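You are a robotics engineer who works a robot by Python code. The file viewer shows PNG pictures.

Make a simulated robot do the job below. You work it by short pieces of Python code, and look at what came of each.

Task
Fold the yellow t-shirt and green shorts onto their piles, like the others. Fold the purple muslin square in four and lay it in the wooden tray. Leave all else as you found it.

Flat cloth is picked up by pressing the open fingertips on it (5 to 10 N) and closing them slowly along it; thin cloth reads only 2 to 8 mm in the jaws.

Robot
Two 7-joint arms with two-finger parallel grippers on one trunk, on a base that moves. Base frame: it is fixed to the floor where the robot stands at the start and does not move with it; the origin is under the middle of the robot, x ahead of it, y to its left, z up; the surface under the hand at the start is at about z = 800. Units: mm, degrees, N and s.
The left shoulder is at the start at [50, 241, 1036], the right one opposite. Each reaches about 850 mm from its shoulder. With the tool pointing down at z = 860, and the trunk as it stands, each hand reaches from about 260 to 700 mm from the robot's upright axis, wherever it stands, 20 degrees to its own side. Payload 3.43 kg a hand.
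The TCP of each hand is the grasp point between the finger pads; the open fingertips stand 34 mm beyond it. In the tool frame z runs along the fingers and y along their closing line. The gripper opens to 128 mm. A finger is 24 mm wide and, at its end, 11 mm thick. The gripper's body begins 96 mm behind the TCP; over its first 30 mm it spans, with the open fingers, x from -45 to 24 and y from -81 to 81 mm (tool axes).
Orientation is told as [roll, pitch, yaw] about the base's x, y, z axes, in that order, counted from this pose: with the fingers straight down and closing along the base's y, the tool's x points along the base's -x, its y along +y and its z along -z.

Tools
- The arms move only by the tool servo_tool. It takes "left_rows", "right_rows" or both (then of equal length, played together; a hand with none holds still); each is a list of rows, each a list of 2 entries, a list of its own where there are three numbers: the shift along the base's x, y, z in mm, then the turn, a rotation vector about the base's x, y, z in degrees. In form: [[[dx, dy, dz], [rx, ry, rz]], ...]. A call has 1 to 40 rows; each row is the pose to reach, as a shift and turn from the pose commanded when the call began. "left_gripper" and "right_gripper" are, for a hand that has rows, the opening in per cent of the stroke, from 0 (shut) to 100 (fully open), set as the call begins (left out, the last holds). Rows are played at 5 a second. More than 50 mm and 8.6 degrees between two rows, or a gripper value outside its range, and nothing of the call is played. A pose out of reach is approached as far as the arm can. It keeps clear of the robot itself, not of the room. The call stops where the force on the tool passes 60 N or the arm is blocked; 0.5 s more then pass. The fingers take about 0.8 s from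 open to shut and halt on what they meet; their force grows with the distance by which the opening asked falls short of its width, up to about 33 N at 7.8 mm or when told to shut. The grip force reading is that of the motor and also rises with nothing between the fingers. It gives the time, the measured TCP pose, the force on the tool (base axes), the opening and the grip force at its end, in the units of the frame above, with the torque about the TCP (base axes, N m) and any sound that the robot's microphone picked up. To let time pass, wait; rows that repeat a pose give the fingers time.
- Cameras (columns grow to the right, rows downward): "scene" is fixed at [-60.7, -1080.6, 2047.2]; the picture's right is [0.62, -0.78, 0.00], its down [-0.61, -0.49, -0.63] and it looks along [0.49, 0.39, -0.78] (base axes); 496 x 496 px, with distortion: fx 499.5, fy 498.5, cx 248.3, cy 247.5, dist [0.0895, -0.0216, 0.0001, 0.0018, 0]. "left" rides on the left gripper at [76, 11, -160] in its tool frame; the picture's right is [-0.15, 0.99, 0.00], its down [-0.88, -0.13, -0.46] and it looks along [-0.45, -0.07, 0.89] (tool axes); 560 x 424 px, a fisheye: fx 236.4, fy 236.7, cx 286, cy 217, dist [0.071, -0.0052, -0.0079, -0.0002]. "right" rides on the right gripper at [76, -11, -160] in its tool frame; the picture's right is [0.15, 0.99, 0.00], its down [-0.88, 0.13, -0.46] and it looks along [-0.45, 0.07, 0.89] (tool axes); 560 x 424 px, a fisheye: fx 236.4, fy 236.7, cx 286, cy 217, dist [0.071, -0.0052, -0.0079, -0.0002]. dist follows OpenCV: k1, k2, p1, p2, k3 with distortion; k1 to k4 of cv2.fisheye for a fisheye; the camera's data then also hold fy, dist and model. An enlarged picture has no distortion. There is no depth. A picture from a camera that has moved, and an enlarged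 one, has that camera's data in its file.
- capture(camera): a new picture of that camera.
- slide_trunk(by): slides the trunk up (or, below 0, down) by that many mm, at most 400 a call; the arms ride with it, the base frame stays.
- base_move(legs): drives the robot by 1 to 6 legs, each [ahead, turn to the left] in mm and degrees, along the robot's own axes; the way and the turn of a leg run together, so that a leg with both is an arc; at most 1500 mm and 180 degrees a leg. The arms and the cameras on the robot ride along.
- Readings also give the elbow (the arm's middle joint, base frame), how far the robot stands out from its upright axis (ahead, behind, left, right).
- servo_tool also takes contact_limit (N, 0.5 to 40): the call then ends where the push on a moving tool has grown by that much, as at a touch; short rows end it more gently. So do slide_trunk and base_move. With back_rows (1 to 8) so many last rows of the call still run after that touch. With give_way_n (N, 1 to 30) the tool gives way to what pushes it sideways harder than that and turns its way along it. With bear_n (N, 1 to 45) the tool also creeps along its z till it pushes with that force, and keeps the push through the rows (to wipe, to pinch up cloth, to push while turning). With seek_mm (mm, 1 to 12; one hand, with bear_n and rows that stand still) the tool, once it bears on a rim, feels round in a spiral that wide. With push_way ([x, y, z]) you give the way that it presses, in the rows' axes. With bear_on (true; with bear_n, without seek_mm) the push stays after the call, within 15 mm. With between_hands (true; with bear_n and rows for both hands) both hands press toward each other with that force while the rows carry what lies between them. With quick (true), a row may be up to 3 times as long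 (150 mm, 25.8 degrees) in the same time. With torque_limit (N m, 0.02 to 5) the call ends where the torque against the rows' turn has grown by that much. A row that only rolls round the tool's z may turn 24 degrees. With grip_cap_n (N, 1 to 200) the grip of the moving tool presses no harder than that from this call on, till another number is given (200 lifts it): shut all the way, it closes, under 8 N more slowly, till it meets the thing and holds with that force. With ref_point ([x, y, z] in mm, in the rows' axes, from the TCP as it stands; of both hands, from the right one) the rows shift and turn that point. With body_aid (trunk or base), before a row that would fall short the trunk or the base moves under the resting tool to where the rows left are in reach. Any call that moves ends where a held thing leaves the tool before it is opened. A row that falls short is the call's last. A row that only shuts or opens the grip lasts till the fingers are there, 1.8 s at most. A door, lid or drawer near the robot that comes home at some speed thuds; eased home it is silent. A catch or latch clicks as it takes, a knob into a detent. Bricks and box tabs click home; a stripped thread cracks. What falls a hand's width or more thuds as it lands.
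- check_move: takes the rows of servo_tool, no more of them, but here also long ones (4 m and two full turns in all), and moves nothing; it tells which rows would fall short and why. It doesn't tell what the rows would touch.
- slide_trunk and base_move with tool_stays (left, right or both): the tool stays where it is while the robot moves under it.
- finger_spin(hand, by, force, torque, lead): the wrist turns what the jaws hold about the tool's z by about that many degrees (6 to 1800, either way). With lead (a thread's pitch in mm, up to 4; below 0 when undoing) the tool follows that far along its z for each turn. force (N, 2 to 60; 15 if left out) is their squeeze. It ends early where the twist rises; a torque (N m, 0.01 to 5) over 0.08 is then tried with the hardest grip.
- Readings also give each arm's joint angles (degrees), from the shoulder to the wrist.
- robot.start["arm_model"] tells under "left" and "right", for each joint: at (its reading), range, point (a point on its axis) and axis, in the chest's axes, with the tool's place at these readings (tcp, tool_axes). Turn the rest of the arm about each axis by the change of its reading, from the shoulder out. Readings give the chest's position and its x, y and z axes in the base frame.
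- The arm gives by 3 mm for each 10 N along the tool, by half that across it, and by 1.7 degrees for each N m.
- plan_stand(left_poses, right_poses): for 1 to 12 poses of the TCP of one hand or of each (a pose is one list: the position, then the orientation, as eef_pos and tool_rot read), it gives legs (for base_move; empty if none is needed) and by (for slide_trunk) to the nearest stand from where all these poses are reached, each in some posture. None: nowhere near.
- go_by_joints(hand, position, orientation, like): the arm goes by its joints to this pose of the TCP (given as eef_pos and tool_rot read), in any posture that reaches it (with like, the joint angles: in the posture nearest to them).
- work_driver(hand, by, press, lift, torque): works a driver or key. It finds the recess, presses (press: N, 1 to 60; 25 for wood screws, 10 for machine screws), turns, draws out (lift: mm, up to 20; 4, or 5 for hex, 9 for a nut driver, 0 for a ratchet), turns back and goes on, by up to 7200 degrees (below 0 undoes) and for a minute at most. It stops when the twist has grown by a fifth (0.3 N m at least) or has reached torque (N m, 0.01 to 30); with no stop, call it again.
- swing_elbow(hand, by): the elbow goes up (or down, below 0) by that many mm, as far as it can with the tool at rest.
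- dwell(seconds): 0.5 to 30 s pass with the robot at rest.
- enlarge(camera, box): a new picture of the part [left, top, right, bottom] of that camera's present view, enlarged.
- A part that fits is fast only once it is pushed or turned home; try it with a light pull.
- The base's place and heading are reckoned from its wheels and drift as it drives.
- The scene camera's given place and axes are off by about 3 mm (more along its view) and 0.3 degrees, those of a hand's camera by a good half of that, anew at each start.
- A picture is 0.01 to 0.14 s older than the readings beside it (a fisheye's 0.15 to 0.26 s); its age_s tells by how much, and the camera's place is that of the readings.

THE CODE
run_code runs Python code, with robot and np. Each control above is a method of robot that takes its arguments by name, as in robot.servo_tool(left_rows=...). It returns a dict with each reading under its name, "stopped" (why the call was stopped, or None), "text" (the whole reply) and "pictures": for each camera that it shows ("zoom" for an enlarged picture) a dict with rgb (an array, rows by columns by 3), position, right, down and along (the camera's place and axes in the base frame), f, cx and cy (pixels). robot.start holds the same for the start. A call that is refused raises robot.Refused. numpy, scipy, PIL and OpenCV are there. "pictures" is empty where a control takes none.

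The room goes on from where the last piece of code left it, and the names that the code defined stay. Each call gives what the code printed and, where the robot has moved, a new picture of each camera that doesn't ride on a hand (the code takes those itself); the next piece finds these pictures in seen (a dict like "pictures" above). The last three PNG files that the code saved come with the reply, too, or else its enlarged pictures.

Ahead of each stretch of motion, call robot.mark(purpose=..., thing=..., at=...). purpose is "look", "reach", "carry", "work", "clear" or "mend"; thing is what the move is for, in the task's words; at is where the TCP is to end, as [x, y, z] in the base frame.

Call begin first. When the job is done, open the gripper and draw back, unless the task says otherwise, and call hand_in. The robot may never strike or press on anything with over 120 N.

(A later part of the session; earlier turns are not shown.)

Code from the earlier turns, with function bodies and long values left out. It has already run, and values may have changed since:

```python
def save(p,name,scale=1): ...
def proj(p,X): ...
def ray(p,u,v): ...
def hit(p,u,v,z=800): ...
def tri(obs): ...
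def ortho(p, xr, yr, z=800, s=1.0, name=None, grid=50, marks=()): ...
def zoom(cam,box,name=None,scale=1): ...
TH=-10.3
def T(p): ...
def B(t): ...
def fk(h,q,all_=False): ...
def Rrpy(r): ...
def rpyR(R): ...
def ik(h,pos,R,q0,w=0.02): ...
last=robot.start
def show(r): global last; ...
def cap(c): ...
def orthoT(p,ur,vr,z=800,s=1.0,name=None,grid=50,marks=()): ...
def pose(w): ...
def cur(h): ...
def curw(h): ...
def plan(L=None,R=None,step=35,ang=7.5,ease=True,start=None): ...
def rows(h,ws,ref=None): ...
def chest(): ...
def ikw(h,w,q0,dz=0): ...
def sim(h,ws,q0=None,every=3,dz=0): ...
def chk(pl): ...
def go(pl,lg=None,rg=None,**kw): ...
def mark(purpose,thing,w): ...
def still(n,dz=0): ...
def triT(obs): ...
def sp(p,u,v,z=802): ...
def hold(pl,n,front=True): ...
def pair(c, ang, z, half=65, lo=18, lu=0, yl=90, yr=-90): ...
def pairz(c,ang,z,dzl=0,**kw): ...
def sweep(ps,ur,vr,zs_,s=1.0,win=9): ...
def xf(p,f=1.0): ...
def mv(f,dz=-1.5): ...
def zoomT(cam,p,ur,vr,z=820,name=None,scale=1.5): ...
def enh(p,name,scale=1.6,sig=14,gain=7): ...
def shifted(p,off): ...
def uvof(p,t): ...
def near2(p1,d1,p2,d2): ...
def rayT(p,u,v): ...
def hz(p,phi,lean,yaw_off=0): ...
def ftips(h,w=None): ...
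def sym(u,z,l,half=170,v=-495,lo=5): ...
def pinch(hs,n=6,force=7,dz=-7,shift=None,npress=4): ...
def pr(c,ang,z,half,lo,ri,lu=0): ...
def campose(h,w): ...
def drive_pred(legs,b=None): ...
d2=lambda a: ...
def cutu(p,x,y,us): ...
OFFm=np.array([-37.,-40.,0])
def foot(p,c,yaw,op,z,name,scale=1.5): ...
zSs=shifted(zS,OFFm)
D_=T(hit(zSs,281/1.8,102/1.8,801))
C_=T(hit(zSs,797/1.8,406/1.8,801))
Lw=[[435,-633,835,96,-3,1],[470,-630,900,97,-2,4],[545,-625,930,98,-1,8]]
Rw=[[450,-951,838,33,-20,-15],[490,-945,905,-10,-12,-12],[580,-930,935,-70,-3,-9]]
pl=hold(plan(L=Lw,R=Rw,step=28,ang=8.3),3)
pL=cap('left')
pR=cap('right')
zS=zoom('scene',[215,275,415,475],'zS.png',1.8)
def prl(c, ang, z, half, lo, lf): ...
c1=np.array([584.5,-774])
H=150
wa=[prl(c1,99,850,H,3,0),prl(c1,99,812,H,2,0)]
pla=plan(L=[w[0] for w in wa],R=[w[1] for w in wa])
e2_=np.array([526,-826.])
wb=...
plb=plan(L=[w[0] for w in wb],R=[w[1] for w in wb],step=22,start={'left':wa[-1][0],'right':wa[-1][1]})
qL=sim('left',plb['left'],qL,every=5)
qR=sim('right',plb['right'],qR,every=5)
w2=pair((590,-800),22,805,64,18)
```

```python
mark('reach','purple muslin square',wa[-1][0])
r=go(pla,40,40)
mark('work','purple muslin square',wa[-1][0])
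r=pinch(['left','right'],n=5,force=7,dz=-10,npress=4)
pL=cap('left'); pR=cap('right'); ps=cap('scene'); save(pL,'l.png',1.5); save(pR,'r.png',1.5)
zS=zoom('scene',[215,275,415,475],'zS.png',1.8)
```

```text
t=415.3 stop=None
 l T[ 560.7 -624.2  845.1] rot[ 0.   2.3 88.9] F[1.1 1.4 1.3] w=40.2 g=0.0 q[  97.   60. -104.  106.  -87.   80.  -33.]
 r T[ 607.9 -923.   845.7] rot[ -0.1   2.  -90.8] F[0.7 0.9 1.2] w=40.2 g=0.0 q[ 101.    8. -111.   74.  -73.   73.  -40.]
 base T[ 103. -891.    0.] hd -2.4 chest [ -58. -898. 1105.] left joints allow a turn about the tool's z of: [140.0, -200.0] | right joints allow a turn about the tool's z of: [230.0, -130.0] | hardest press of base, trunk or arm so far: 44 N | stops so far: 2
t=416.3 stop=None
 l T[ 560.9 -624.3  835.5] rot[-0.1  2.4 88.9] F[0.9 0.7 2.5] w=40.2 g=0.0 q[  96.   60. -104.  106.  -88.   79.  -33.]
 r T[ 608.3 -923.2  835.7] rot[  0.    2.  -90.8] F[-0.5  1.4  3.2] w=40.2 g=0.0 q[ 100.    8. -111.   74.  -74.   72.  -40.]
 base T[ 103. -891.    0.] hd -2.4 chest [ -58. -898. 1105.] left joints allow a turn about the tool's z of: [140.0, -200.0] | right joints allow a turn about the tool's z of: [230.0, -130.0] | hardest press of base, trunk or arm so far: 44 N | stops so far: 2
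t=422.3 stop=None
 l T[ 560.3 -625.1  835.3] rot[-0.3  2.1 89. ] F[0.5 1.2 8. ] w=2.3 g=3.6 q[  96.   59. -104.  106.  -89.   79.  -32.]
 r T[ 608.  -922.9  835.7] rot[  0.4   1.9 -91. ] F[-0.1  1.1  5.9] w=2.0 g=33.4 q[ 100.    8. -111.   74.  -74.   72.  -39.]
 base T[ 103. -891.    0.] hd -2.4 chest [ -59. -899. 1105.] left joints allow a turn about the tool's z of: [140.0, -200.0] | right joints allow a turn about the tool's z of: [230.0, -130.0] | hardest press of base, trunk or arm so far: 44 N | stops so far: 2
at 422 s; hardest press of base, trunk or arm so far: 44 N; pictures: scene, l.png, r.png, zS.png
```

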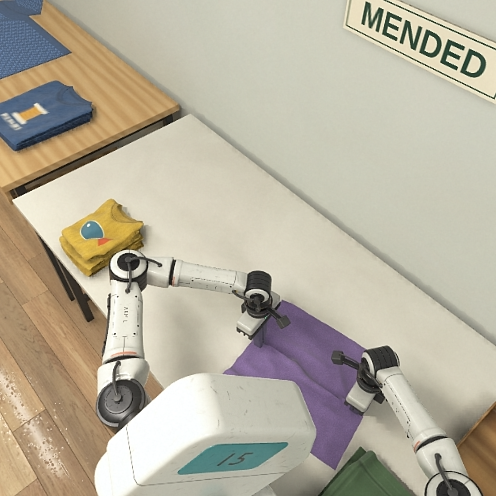

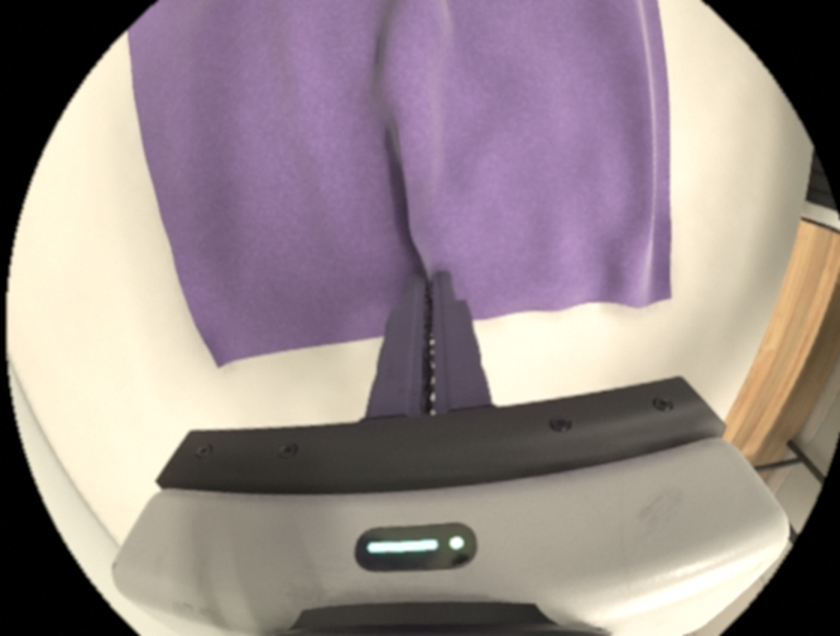

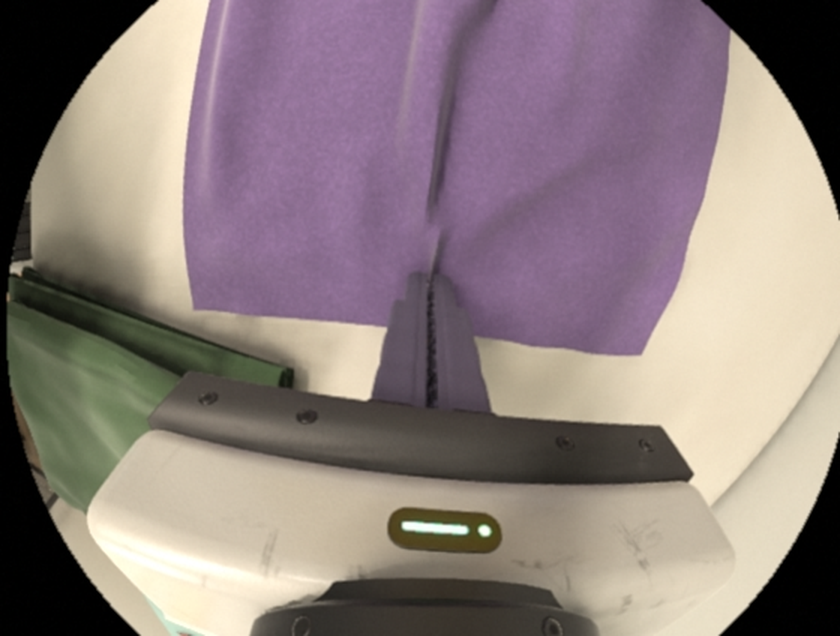

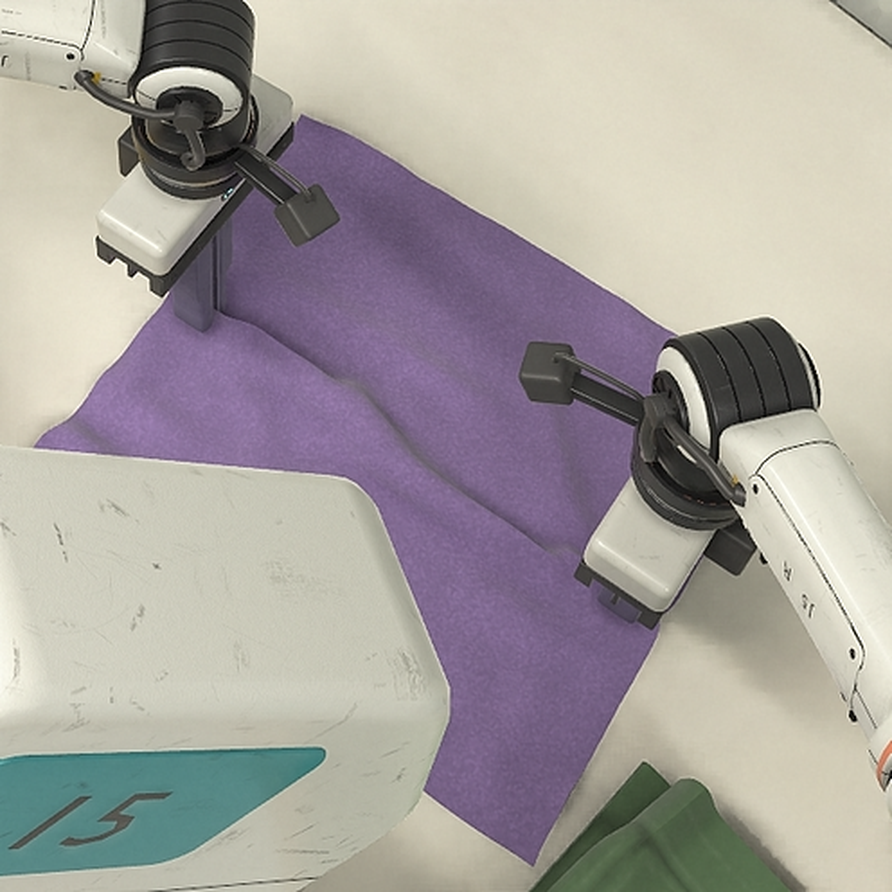

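```python
e2_=np.array([543,-824.])
wb=[prl(c1+[5,0],100,880,H,2,6),prl(c1+[55,8],106,968,H,3,20),prl(e2_+198*d2(22),112,978,H,4,32),prl(e2_+194*d2(22),112,952,H,4,32),prl(e2_+95*d2(22),112,875,H,4,26),prl(e2_,112,811,H,4,17)]
plb=plan(L=[w[0] for w in wb],R=[w[1] for w in wb],step=20)
sim('left',plb['left'],every=40); sim('right',plb['right'],every=14)
chk(plb)
mark('work','purple muslin square',wb[-1][0])
r=go(plb,0,0,grip_cap_n=200)
pL=cap('left'); pR=cap('right'); ps=cap('scene'); save(pL,'l.png',1.5); save(pR,'r.png',1.5)
zS=zoom('scene',[235,275,425,465],'zS.png',1.8)
```

```text
l 0 [ 561 -626  812   99   -1    2] q [  97   60 -103  107  -88   80  -32] e0.0 elb [ 346 -405 1122] wr [ 555 -617 1082]
l 28 [ 487 -685  811  112  -17   -3] q [  96   59 -106  139 -114   81   17] e0.0 elb [ 348 -407 1119] wr [ 407 -697 1069]
r 0 [ 608 -922  812  -81   -1   -2] q [ 101    8 -111   75  -74   73  -39] e0.0 elb [  446 -1175  1157] wr [ 605 -931 1082]
r 14 [ 781 -889  978  -68  -28  -16] q [ 108    7 -102   58  -81   61  -62] e0.0 elb [  438 -1167  1195] wr [ 655 -959 1207]
r 28 [ 599 -963  811  -68  -14  -10] q [ 105   26 -115  103  -92   55  -37] e0.0 elb [  417 -1268  1171] wr [  533 -1010  1069]
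check 29 every row is in reach
t=428.5 stop=None
 l T[ 477.  -686.4  841.3] rot[-16.9   4.  101.1] F[ 0.1  0.4 -0.3] w=2.3 g=3.2 q[  96.   59. -106.  139. -114.   81.   17.]
 r T[ 590.8 -969.2  841.1] rot[ 16.6   3.8 -77.7] F[0.4 0.8 1.2] w=2.0 g=32.9 q[ 104.   26. -114.  102.  -92.   56.  -37.]
 base T[ 103. -891.    0.] hd -2.4 chest [ -58. -898. 1104.] left joints allow a turn about the tool's z of: [200.0, -160.0] | right joints allow a turn about the tool's z of: [210.0, -130.0] | hardest press of base, trunk or arm so far: 44 N | stops so far: 2
at 429 s; hardest press of base, trunk or arm so far: 44 N; pictures: scene, l.png, r.png, zS.png
```

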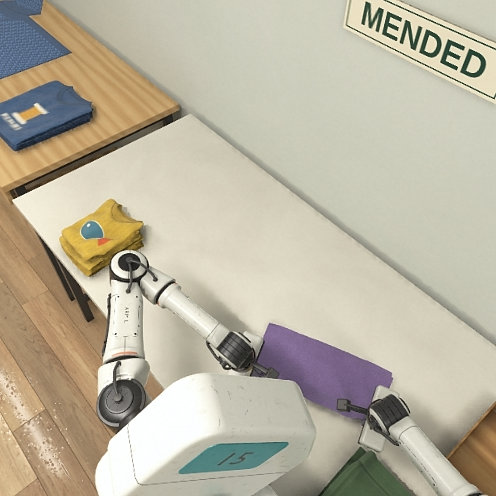

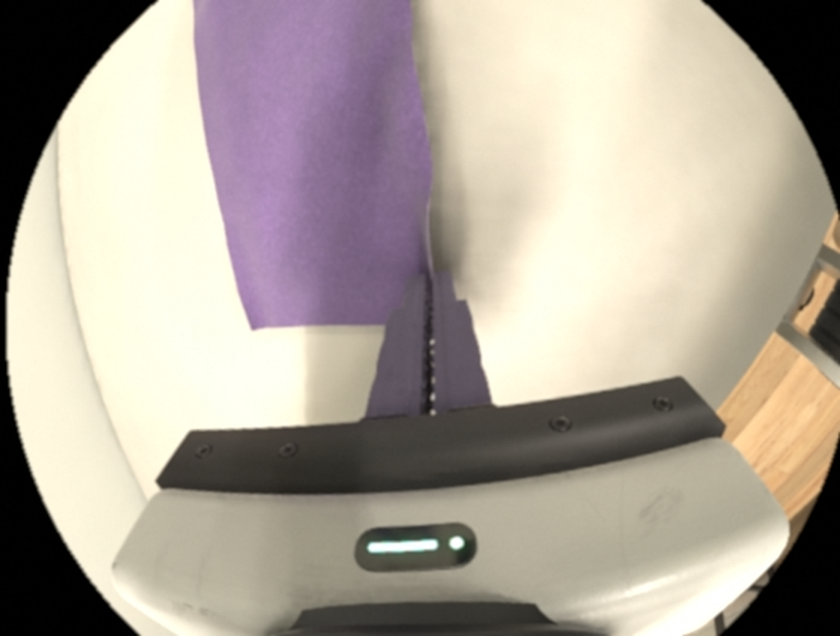

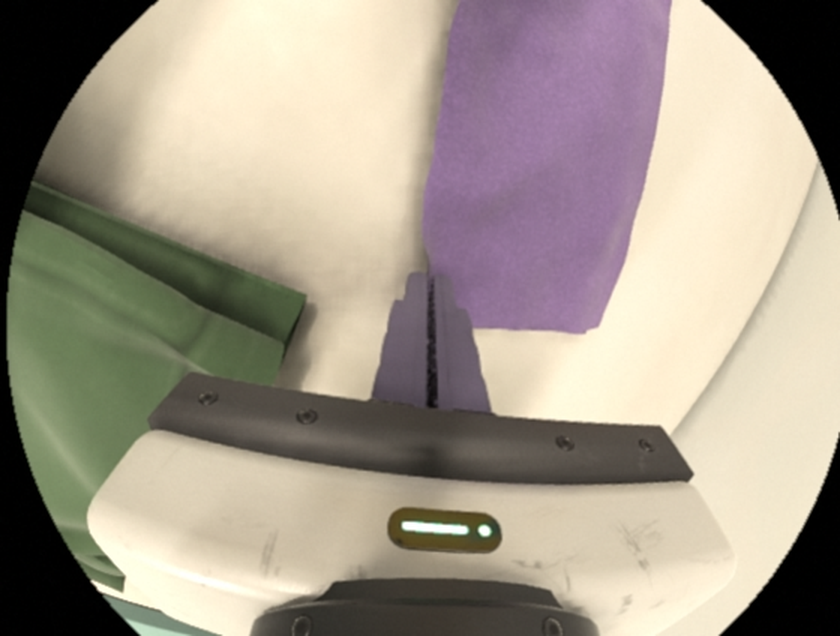

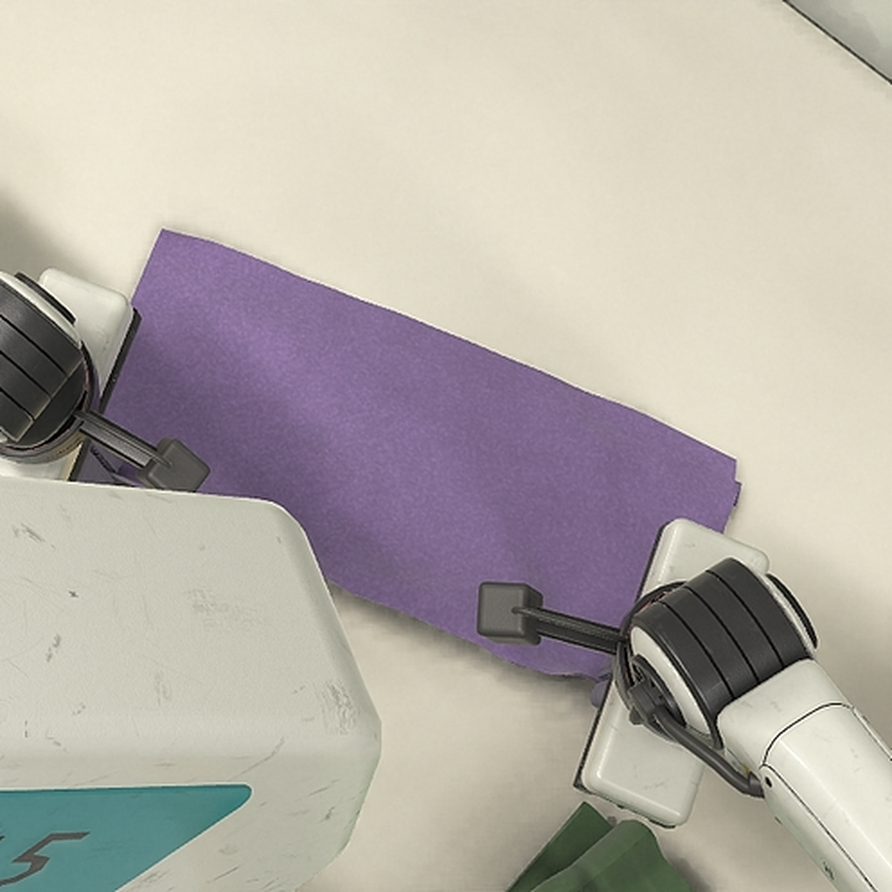

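```python
z1=zoom('scene',[375,360,410,395],'z1.png',1.5)
z2=zoom('right',[360,180,420,240],'z2.png',1.3)
z3=zoom('left',[140,180,200,240],'z3.png',1.3)
```

```text
at 429 s; hardest press of base, trunk or arm so far: 44 N; pictures: z1.png, z2.png, z3.png
```

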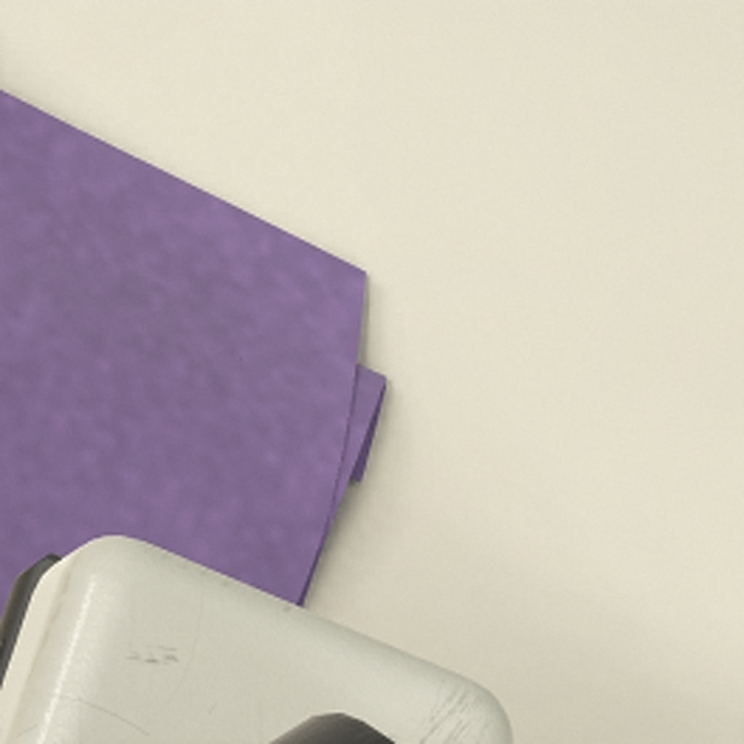

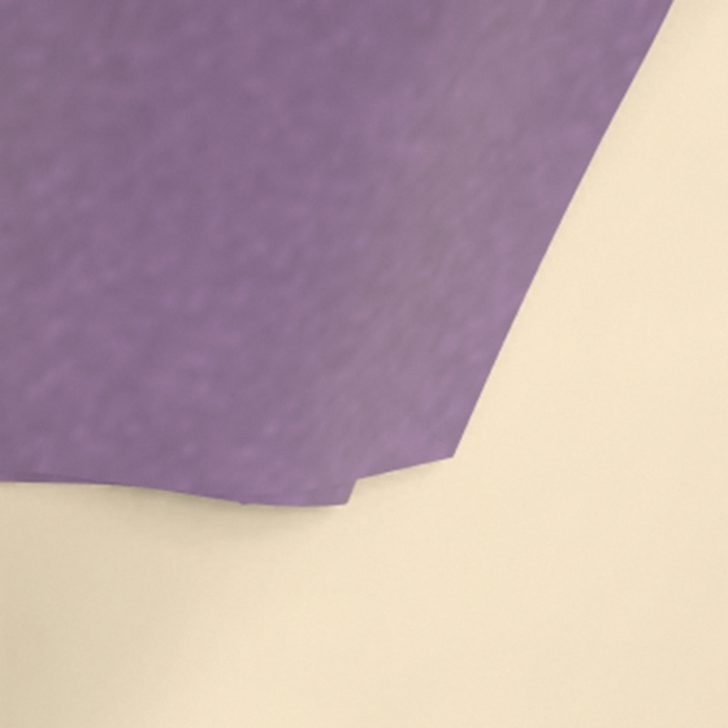

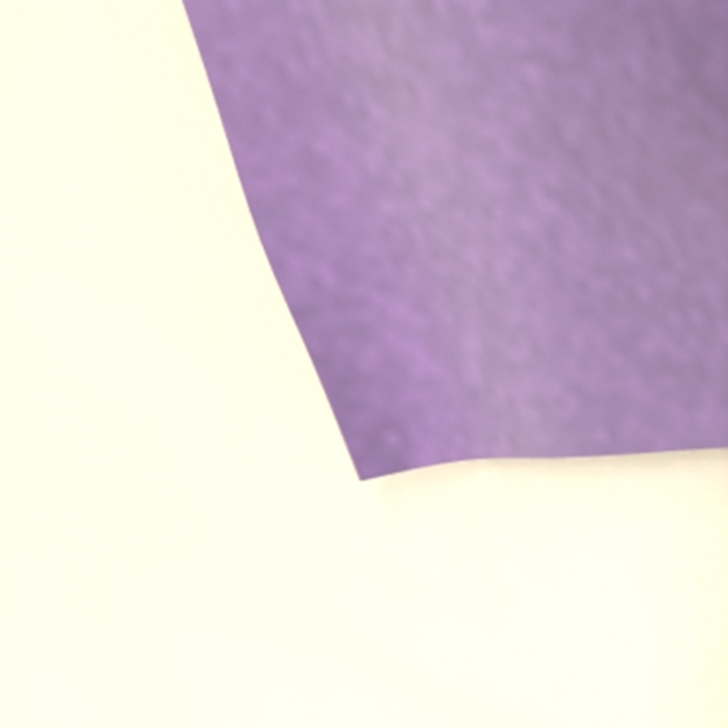

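```python
wb=[prl(e2_+40*d2(22),112,880,H,4,22),prl(e2_+130*d2(22),112,975,H,4,29),prl(e2_+222*d2(22),112,995,H,4,34)]
plb=plan(L=[w[0] for w in wb],R=[w[1] for w in wb],step=22)
chk(plb)
mark('mend','purple muslin square',wb[-1][0])
r=go(plb)
pL=cap('left'); pR=cap('right'); ps=cap('scene'); save(pL,'l.png',1.5); save(pR,'r.png',1.5)
zS=zoom('scene',[265,245,445,425],'zS.png',1.8)
```

```text
check 15 every row is in reach
t=432.1 stop=None
 l T[ 674.3 -606.8 1022.2] rot[-34.2   3.7 100.4] F[0.  0.1 0. ] w=2.3 g=3.4 q[ 112.   56.  -96.  106. -107.   84.  -16.]
 r T[ 788.7 -889.2 1022.7] rot[ 34.2   3.9 -76.9] F[-0.3  0.3 -0.6] w=2.0 g=32.8 q[ 107.    3. -100.   49.  -81.   61.  -67.]
 base T[ 103. -891.    0.] hd -2.4 chest [ -58. -898. 1104.] left joints allow a turn about the tool's z of: [150.0, -190.0] | right joints allow a turn about the tool's z of: [240.0, -100.0] | hardest press of base, trunk or arm so far: 44 N | stops so far: 2
at 433 s; hardest press of base, trunk or arm so far: 44 N; pictures: scene, l.png, r.png, zS.png
```

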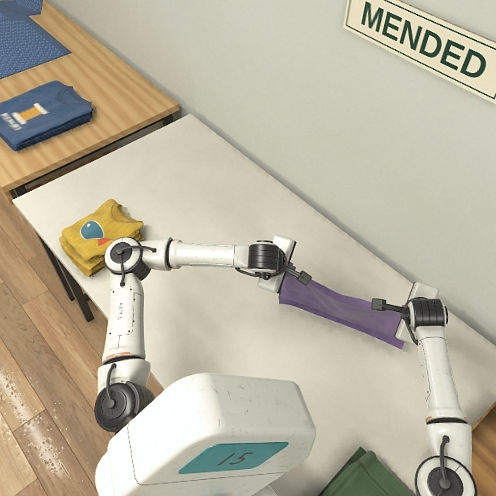

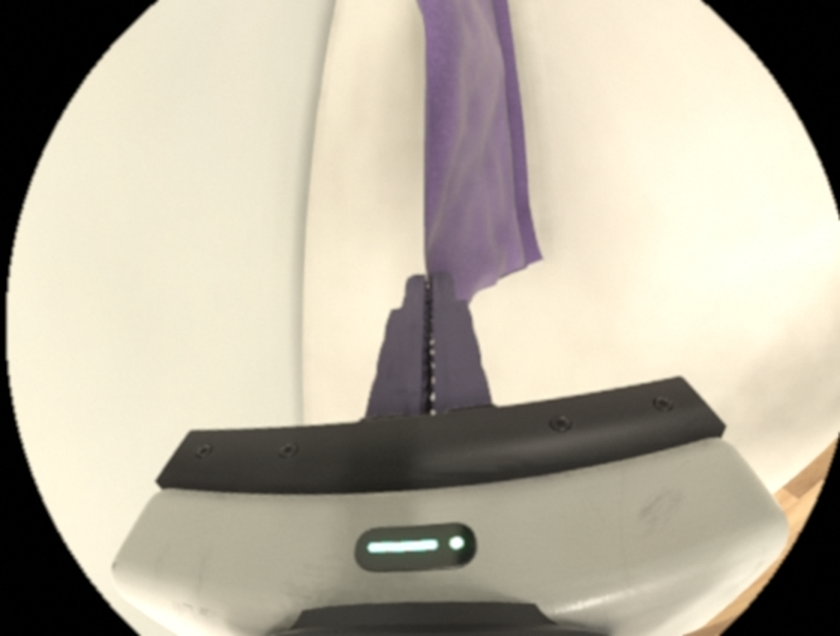

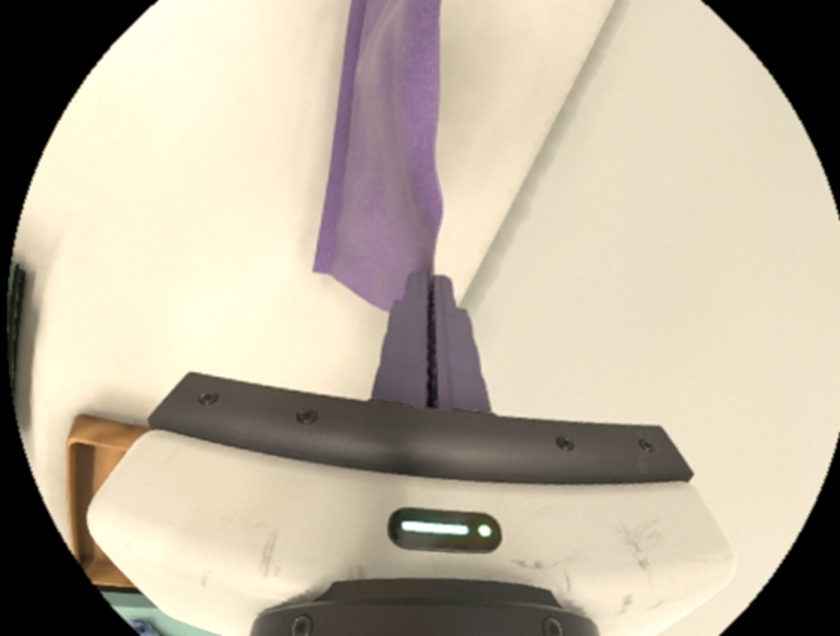

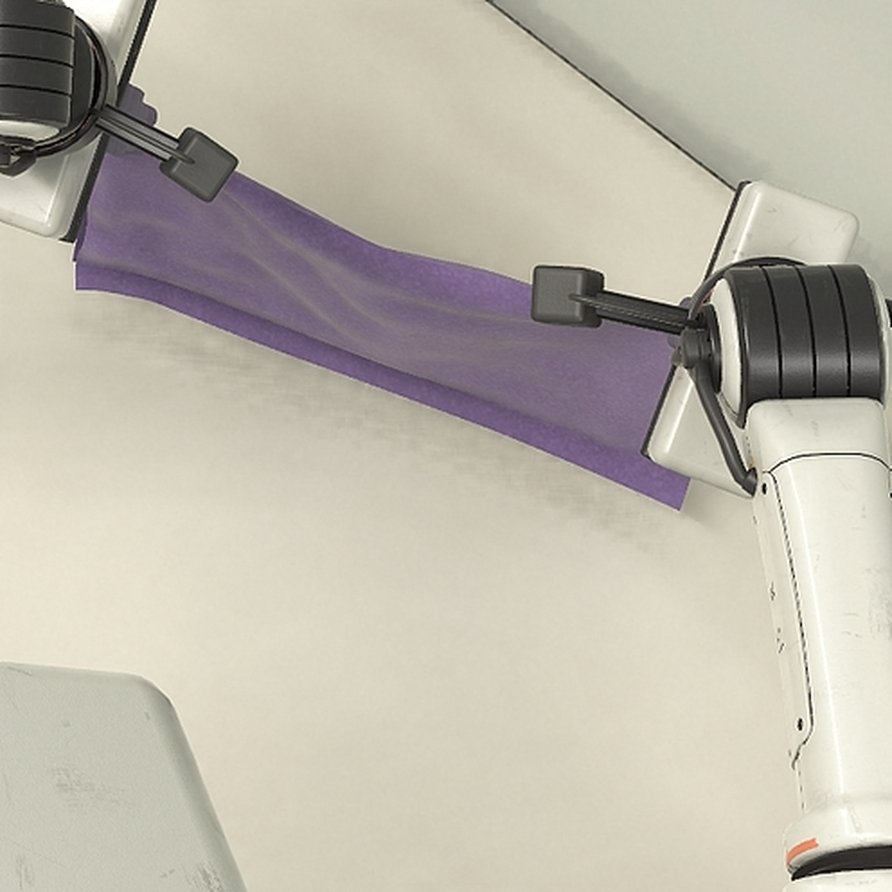

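```python
e3=np.array([625,-770.]); A3=100; dd=d2(10)
wb=[prl(e3-40*dd,105,1000,H,4,14),prl(e3-205*dd,A3,990,H,4,-6),prl(e3-185*dd,A3,958,H,4,-8),prl(e3-90*dd,A3,880,H,4,-10),prl(e3,A3,811,H,4,-12)]
plb=plan(L=[w[0] for w in wb],R=[w[1] for w in wb],step=24)
qL=sim('left',plb['left'],every=5); qR=sim('right',plb['right'],every=5)
chk(plb)
w2=pair(e3-72*dd,10,805,64,18)
for h,w,q in (('left',w2[0],qL),('right',w2[1],qR)):
    p_=plan(**{('L' if h=='left' else 'R'):[w]},start={h:plb[h][-1]}); sim(h,p_[h],q,every=40)
```

```text
l 0 [ 682 -604  995  111  -32   -8] q [ 112   57  -96  107 -105   85  -17] e0.0 elb [ 348 -415 1172] wr [ 540 -641 1222]
l 5 [ 584 -625 1000  107  -19   -2] q [116  62 -92 114 -87  94 -19] e0.0 elb [ 322 -399 1175] wr [ 494 -632 1254]
l 10 [ 479 -644  999  103   -7    2] q [119  66 -89 122 -69 101 -16] e0.0 elb [ 302 -387 1174] wr [ 448 -633 1267]
l 15 [ 410 -656  967  100    7    5] q [116  69 -91 127 -60 101 -15] e0.0 elb [ 294 -380 1161] wr [ 442 -631 1234]
l 20 [ 498 -640  890  100    9    6] q [104  62 -98 110 -72  94 -30] e0.0 elb [ 332 -397 1141] wr [ 540 -614 1155]
l 25 [ 591 -624  817  100   11    6] q [  95   50 -101   83  -75   88  -46] e0.0 elb [ 387 -440 1117] wr [ 642 -596 1081]
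l 26 [ 599 -622  811  100   11    6] q [  94   48 -101   80  -75   88  -47] e0.0 elb [ 392 -446 1114] wr [ 651 -594 1074]
r 0 [ 792 -883  996  -68  -29  -16] q [ 108    4 -100   53  -81   62  -64] e0.0 elb [  440 -1153  1195] wr [ 664 -954 1222]
r 5 [ 669 -912 1000  -73  -17   -9] q [ 116   13 -101   76  -74   76  -47] e0.0 elb [  418 -1200  1234] wr [ 591 -955 1255]
r 10 [ 545 -937  999  -77   -5   -5] q [121  20 -99  93 -64  84 -34] e0.0 elb [  397 -1235  1253] wr [ 521 -962 1267]
r 15 [ 462 -951  967  -80    8   -3] q [ 119   22 -100  101  -55   87  -27] e0.0 elb [  399 -1246  1242] wr [ 501 -963 1234]
r 20 [ 550 -936  890  -80   10   -2] q [ 107   12 -105   79  -61   86  -40] e0.0 elb [  436 -1197  1189] wr [ 598 -946 1155]
r 25 [ 643 -919  817  -80   12   -2] q [  93   -7 -108   33  -64   91  -64] e0.0 elb [  450 -1091  1114] wr [ 700 -928 1081]
r 26 [ 651 -918  811  -80   13   -2] q [  91  -12 -109   24  -64   93  -68] e0.0 elb [  446 -1068  1103] wr [ 710 -926 1074]
check 27 every row is in reach
l 0 [ 600 -629  811   96   11    6] q [  93   47 -101   80  -75   88  -51] e0.0 elb [ 396 -450 1113] wr [ 653 -602 1074]
l 12 [ 617 -771  805   10   18    3] q [  88   21  -95   61  -75   95 -129] e0.0 elb [ 463 -574 1092] wr [ 699 -757 1062]
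r 0 [ 644 -912  811  -84   11   -2] q [  93   -8 -109   34  -64   90  -59] e0.0 elb [  450 -1088  1112] wr [ 697 -921 1075]
r 13 [ 491 -794  805 -170  -18   -3] q [ 119  -15 -120   99  -85   53   98] e0.0 elb [  410 -1052  1238] wr [ 409 -808 1062]
at 434 s; hardest press of base, trunk or arm so far: 44 N; pictures: scene
```

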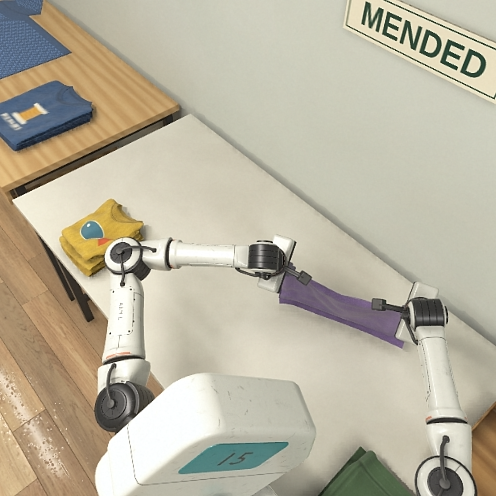

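```python
mark('mend','purple muslin square',[610,-480,995,124,-30,-15])
r=show(robot.base_move(legs=[[-30,12.4]]))
def bf(x,y):
    bb=last['robot x, y, heading']; p=T([bb[0],bb[1],0])[:2]; h=bb[2]-TH
    return p+x*d2(h)+y*d2(h+90)
hd=last['robot x, y, heading'][2]-TH; print(hd,curw('left').round(),curw('right').round())
e3=bf(540,50); A3=hd+90; dd=d2(hd); print(e3)
wb=[prl(bf(500,115),A3+11,1000,H,4,14),prl(e3-207*dd,A3,990,H,4,-6),prl(e3-187*dd,A3,958,H,4,-8),prl(e3-90*dd,A3,880,H,4,-11),prl(e3,A3,811,H,4,-14)]
plb=plan(L=[w[0] for w in wb],R=[w[1] for w in wb],step=24)
qL=sim('left',plb['left'],every=7); qR=sim('right',plb['right'],every=7)
chk(plb)
w2=pair(e3-72*dd,hd,805,64,18)
for h,w,q in (('left',w2[0],qL),('right',w2[1],qR)):
    p_=plan(**{('L' if h=='left' else 'R'):[w]},start={h:plb[h][-1]}); sim(h,p_[h],q,every=40)
```

```text
t=435.7 stop=None
 l T[ 568.9 -492.4 1022.2] rot[-34.2   3.7 112.9] F[ 1.2  1.2 -0.9] w=2.3 g=3.6 q[ 112.   56.  -96.  106. -107.   84.  -16.]
 r T[ 741.1 -743.6 1022.7] rot[ 34.2   4.  -64.4] F[0.2 1.6 1.1] w=2.0 g=32.9 q[ 107.    3. -100.   49.  -81.   61.  -67.]
 base T[  72. -898.    0.] hd 10.3 chest [ -88. -895. 1104.] hardest press of base, trunk or arm so far: 44 N | stops so far: 2
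10.3 [ 586. -483.  994.  124.  -30.  -16.] [ 755. -731.  995.  -55.  -26.  -23.]
[ 594.4173879  -752.44243565]
l 0 [ 579 -488  995  123  -29  -15] q [ 112   56  -96  106 -105   85  -17] e0.0 elb [ 211 -377 1172] wr [ 449 -554 1222]
l 7 [ 490 -555 1000  111  -15   -1] q [115  57 -91 109 -82  95 -26] e0.0 elb [ 201 -375 1181] wr [ 422 -562 1261]
l 14 [ 387 -626  996  102    0    4] q [116  56 -88 118 -64 100 -22] e0.0 elb [ 207 -380 1189] wr [ 385 -609 1265]
l 21 [ 451 -626  901  100    9    6] q [103  46 -96 100 -70  95 -35] e0.0 elb [ 265 -405 1153] wr [ 494 -599 1166]
l 28 [ 568 -605  811  100   13    6] q [ 91  26 -99  57 -74  93 -59] e0.0 elb [ 343 -485 1106] wr [ 628 -575 1072]
r 0 [ 744 -739  995  -56  -25  -22] q [ 108    4 -100   53  -81   63  -64] e0.0 elb [  458 -1077  1195] wr [ 634 -835 1222]
r 7 [ 600 -834 1000  -69  -12   -9] q [ 119   18 -101   84  -72   80  -38] e0.0 elb [  440 -1157  1244] wr [ 545 -876 1261]
r 14 [ 450 -920  996  -78    1   -4] q [ 125   33 -100  110  -57   86  -18] e0.0 elb [  411 -1236  1257] wr [ 456 -939 1265]
r 21 [ 504 -921  901  -80   11   -2] q [ 111   29 -107   95  -61   84  -29] e0.0 elb [  447 -1210  1200] wr [ 555 -931 1166]
r 28 [ 621 -900  811  -80   14   -1] q [  95   11 -110   51  -63   88  -54] e0.0 elb [  474 -1111  1124] wr [ 689 -907 1072]
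check 29 every row is in reach
l 0 [ 568 -612  811   96   13    6] q [ 91  25 -99  57 -74  93 -62] e0.0 elb [ 346 -490 1105] wr [ 630 -582 1072]
l 12 [ 587 -754  805   10   18    3] q [  87   -3  -96   33  -76  100 -144] e0.0 elb [ 390 -629 1088] wr [ 669 -739 1062]
r 0 [ 614 -895  811  -84   13   -2] q [  96   12 -110   55  -63   86  -47] e0.0 elb [  474 -1118  1130] wr [ 676 -902 1074]
r 13 [ 461 -777  805 -170  -18   -3] q [ 118   -5 -121  106  -89   57  108] e0.0 elb [  429 -1031  1236] wr [ 379 -792 1062]
at 437 s; hardest press of base, trunk or arm so far: 44 N; pictures: scene
```

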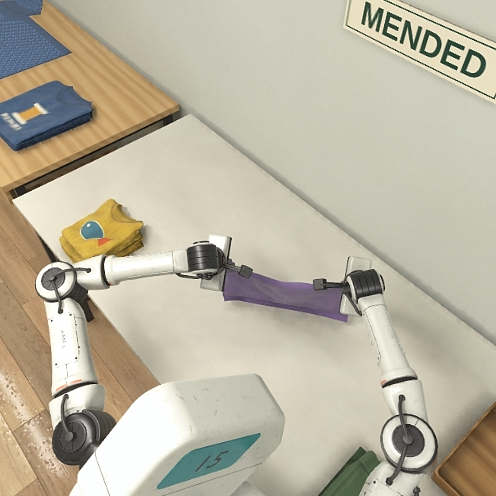

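```python
mark('work','purple muslin square',wb[-1][0])
r=go(plb)
pL=cap('left'); pR=cap('right'); ps=cap('scene'); save(pL,'l.png',1.5); save(pR,'r.png',1.5)
zS=zoom('scene',[215,300,395,480],'zS.png',1.8)
```

```text
t=443.1 stop=None
 l T[ 574.5 -601.4  843.9] rot[14.1  3.8 90.5] F[1.9 0.3 0.4] w=2.3 g=3.1 q[ 91.  26. -99.  58. -74.  93. -58.]
 r T[ 629.4 -901.   844. ] rot[-13.8   4.  -90.4] F[0.7 0.2 2.5] w=2.0 g=32.7 q[  94.   11. -108.   51.  -64.   88.  -54.]
 base T[  72. -898.    0.] hd 10.3 chest [ -88. -895. 1104.] left joints allow a turn about the tool's z of: [110.0, -240.0] | right joints allow a turn about the tool's z of: [230.0, -120.0] | hardest press of base, trunk or arm so far: 44 N | stops so far: 2
at 443 s; hardest press of base, trunk or arm so far: 44 N; pictures: scene, l.png, r.png, zS.png
```

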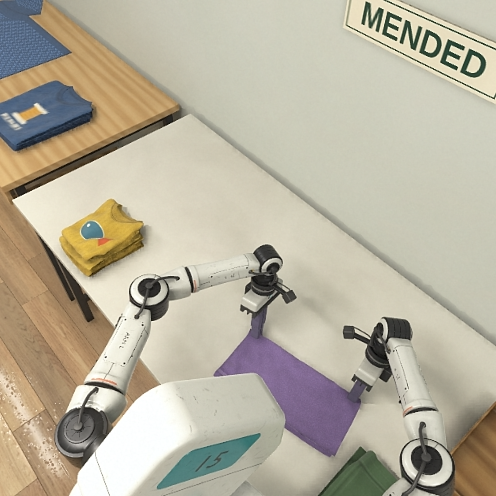

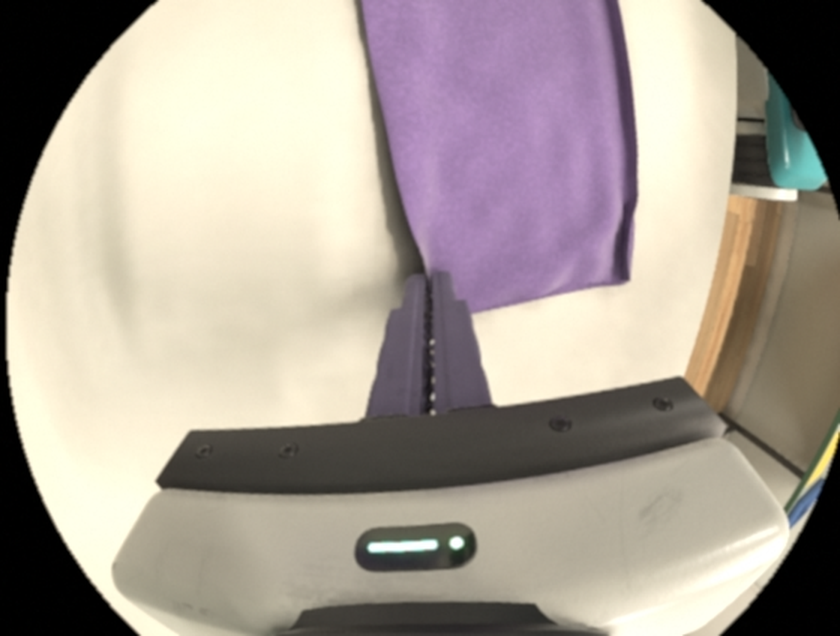

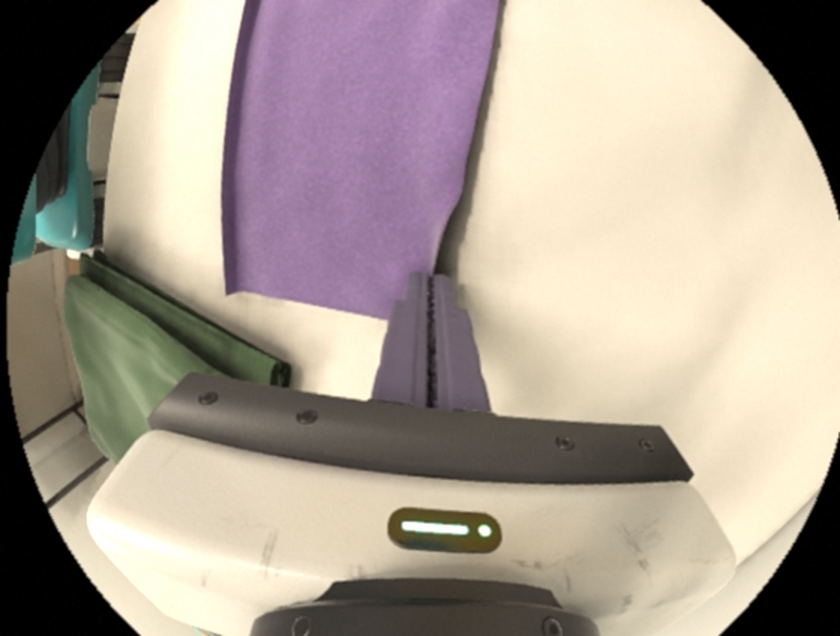

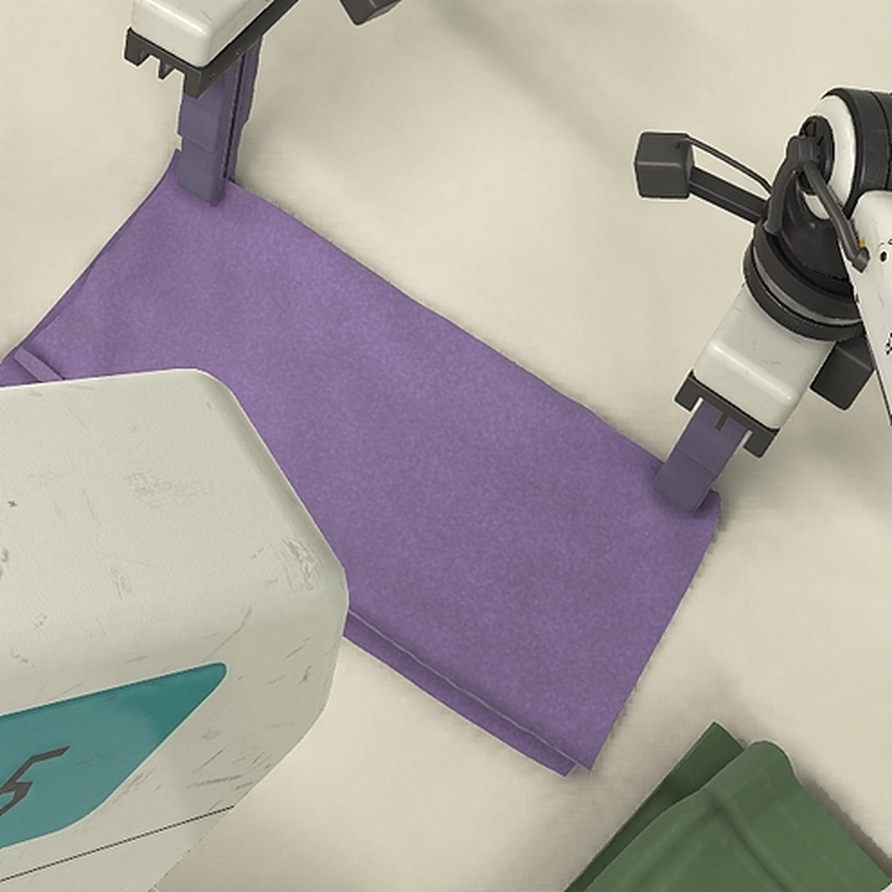

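```python
c2=e3-70*dd
wc=[prl(e3+8*dd,A3,842,H,4,-12),None,None]
Lw=[wc[0][0],[*bf(535,150),900,60,10,6],[*bf(525,65),900,hd,*(15*dd)]]
Rw=[wc[0][1],[*bf(480,-60),900,-120,-4,-6],[*bf(400,35),900,hd-180,*(-20*dd)]]
pl=hold(plan(L=Lw,R=Rw,step=28,ang=8.3),3)
sim('left',pl['left'],every=6); sim('right',pl['right'],every=6)
chk(pl)
```

```text
l 0 [ 567 -605  811  100   13    6] q [ 91  26 -99  57 -74  93 -59] e0.0 elb [ 343 -485 1105] wr [ 628 -576 1072]
l 6 [ 573 -622  883   85   10    6] q [ 97  26 -95  61 -73  98 -69] e0.0 elb [ 341 -486 1138] wr [ 621 -594 1147]
l 12 [ 572 -690  900   38   11    5] q [  97   18  -92   60  -74  101 -109] e0.0 elb [ 361 -523 1141] wr [ 625 -666 1164]
l 16 [ 577 -740  900   10   15    3] q [  96    6  -91   48  -75  105 -136] e0.0 elb [ 382 -585 1138] wr [ 646 -728 1161]
r 0 [ 621 -900  811  -80   14   -1] q [  94   11 -108   51  -64   88  -54] e0.0 elb [  474 -1113  1121] wr [ 688 -907 1073]
r 6 [ 601 -888  883  -95    5   -4] q [ 106   20 -108   75  -66   82  -24] e0.0 elb [  463 -1161  1182] wr [ 623 -908 1151]
r 12 [ 513 -843  900 -142  -12   -6] q [ 121   18 -113  107  -77   66   56] e0.0 elb [  436 -1156  1252] wr [ 459 -870 1163]
r 16 [ 459 -792  900 -170  -20   -4] q [ 127    2 -112  111  -80   65  103] e0.0 elb [  411 -1076  1285] wr [ 368 -809 1154]
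check 17 every row is in reach
at 443 s; hardest press of base, trunk or arm so far: 44 N; pictures: scene
```

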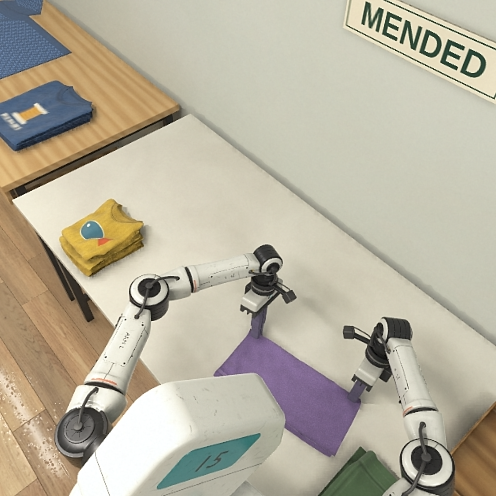

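```python
mark('reach','purple muslin square',Lw[-1])
r=go(pl,40,40)
pL=cap('left'); pR=cap('right'); ps=cap('scene')
orthoT(pL,(360,680),(-990,-530),z=802,s=2.0,name='oL.png',grid=25)
orthoT(pR,(360,680),(-990,-530),z=802,s=2.0,name='oR.png',grid=25)
zS=zoom('scene',[200,300,380,480],'zS.png',1.8)
```

```text
t=447.7 stop=None
 l T[ 585.6 -738.1  933.1] rot[-0.2 15.4 -0.2] F[-0.4  0.5  0.9] w=40.6 g=0.1 q[  96.    6.  -90.   47.  -76.  106. -136.]
 r T[ 447.3 -794.6  932.1] rot[  -0.1   20.1 -180. ] F[0.8 0.7 1.1] w=40.2 g=0.1 q[ 130.    1. -114.  111.  -78.   62.  102.]
 base T[  72. -898.    0.] hd 10.3 chest [ -88. -895. 1104.] left joints allow a turn about the tool's z of: [30.0, -320.0] | right joints allow a turn about the tool's z of: [80.0, -270.0] | hardest press of base, trunk or arm so far: 44 N | stops so far: 2
at 448 s; hardest press of base, trunk or arm so far: 44 N; pictures: scene, oL.png, oR.png, zS.png
```

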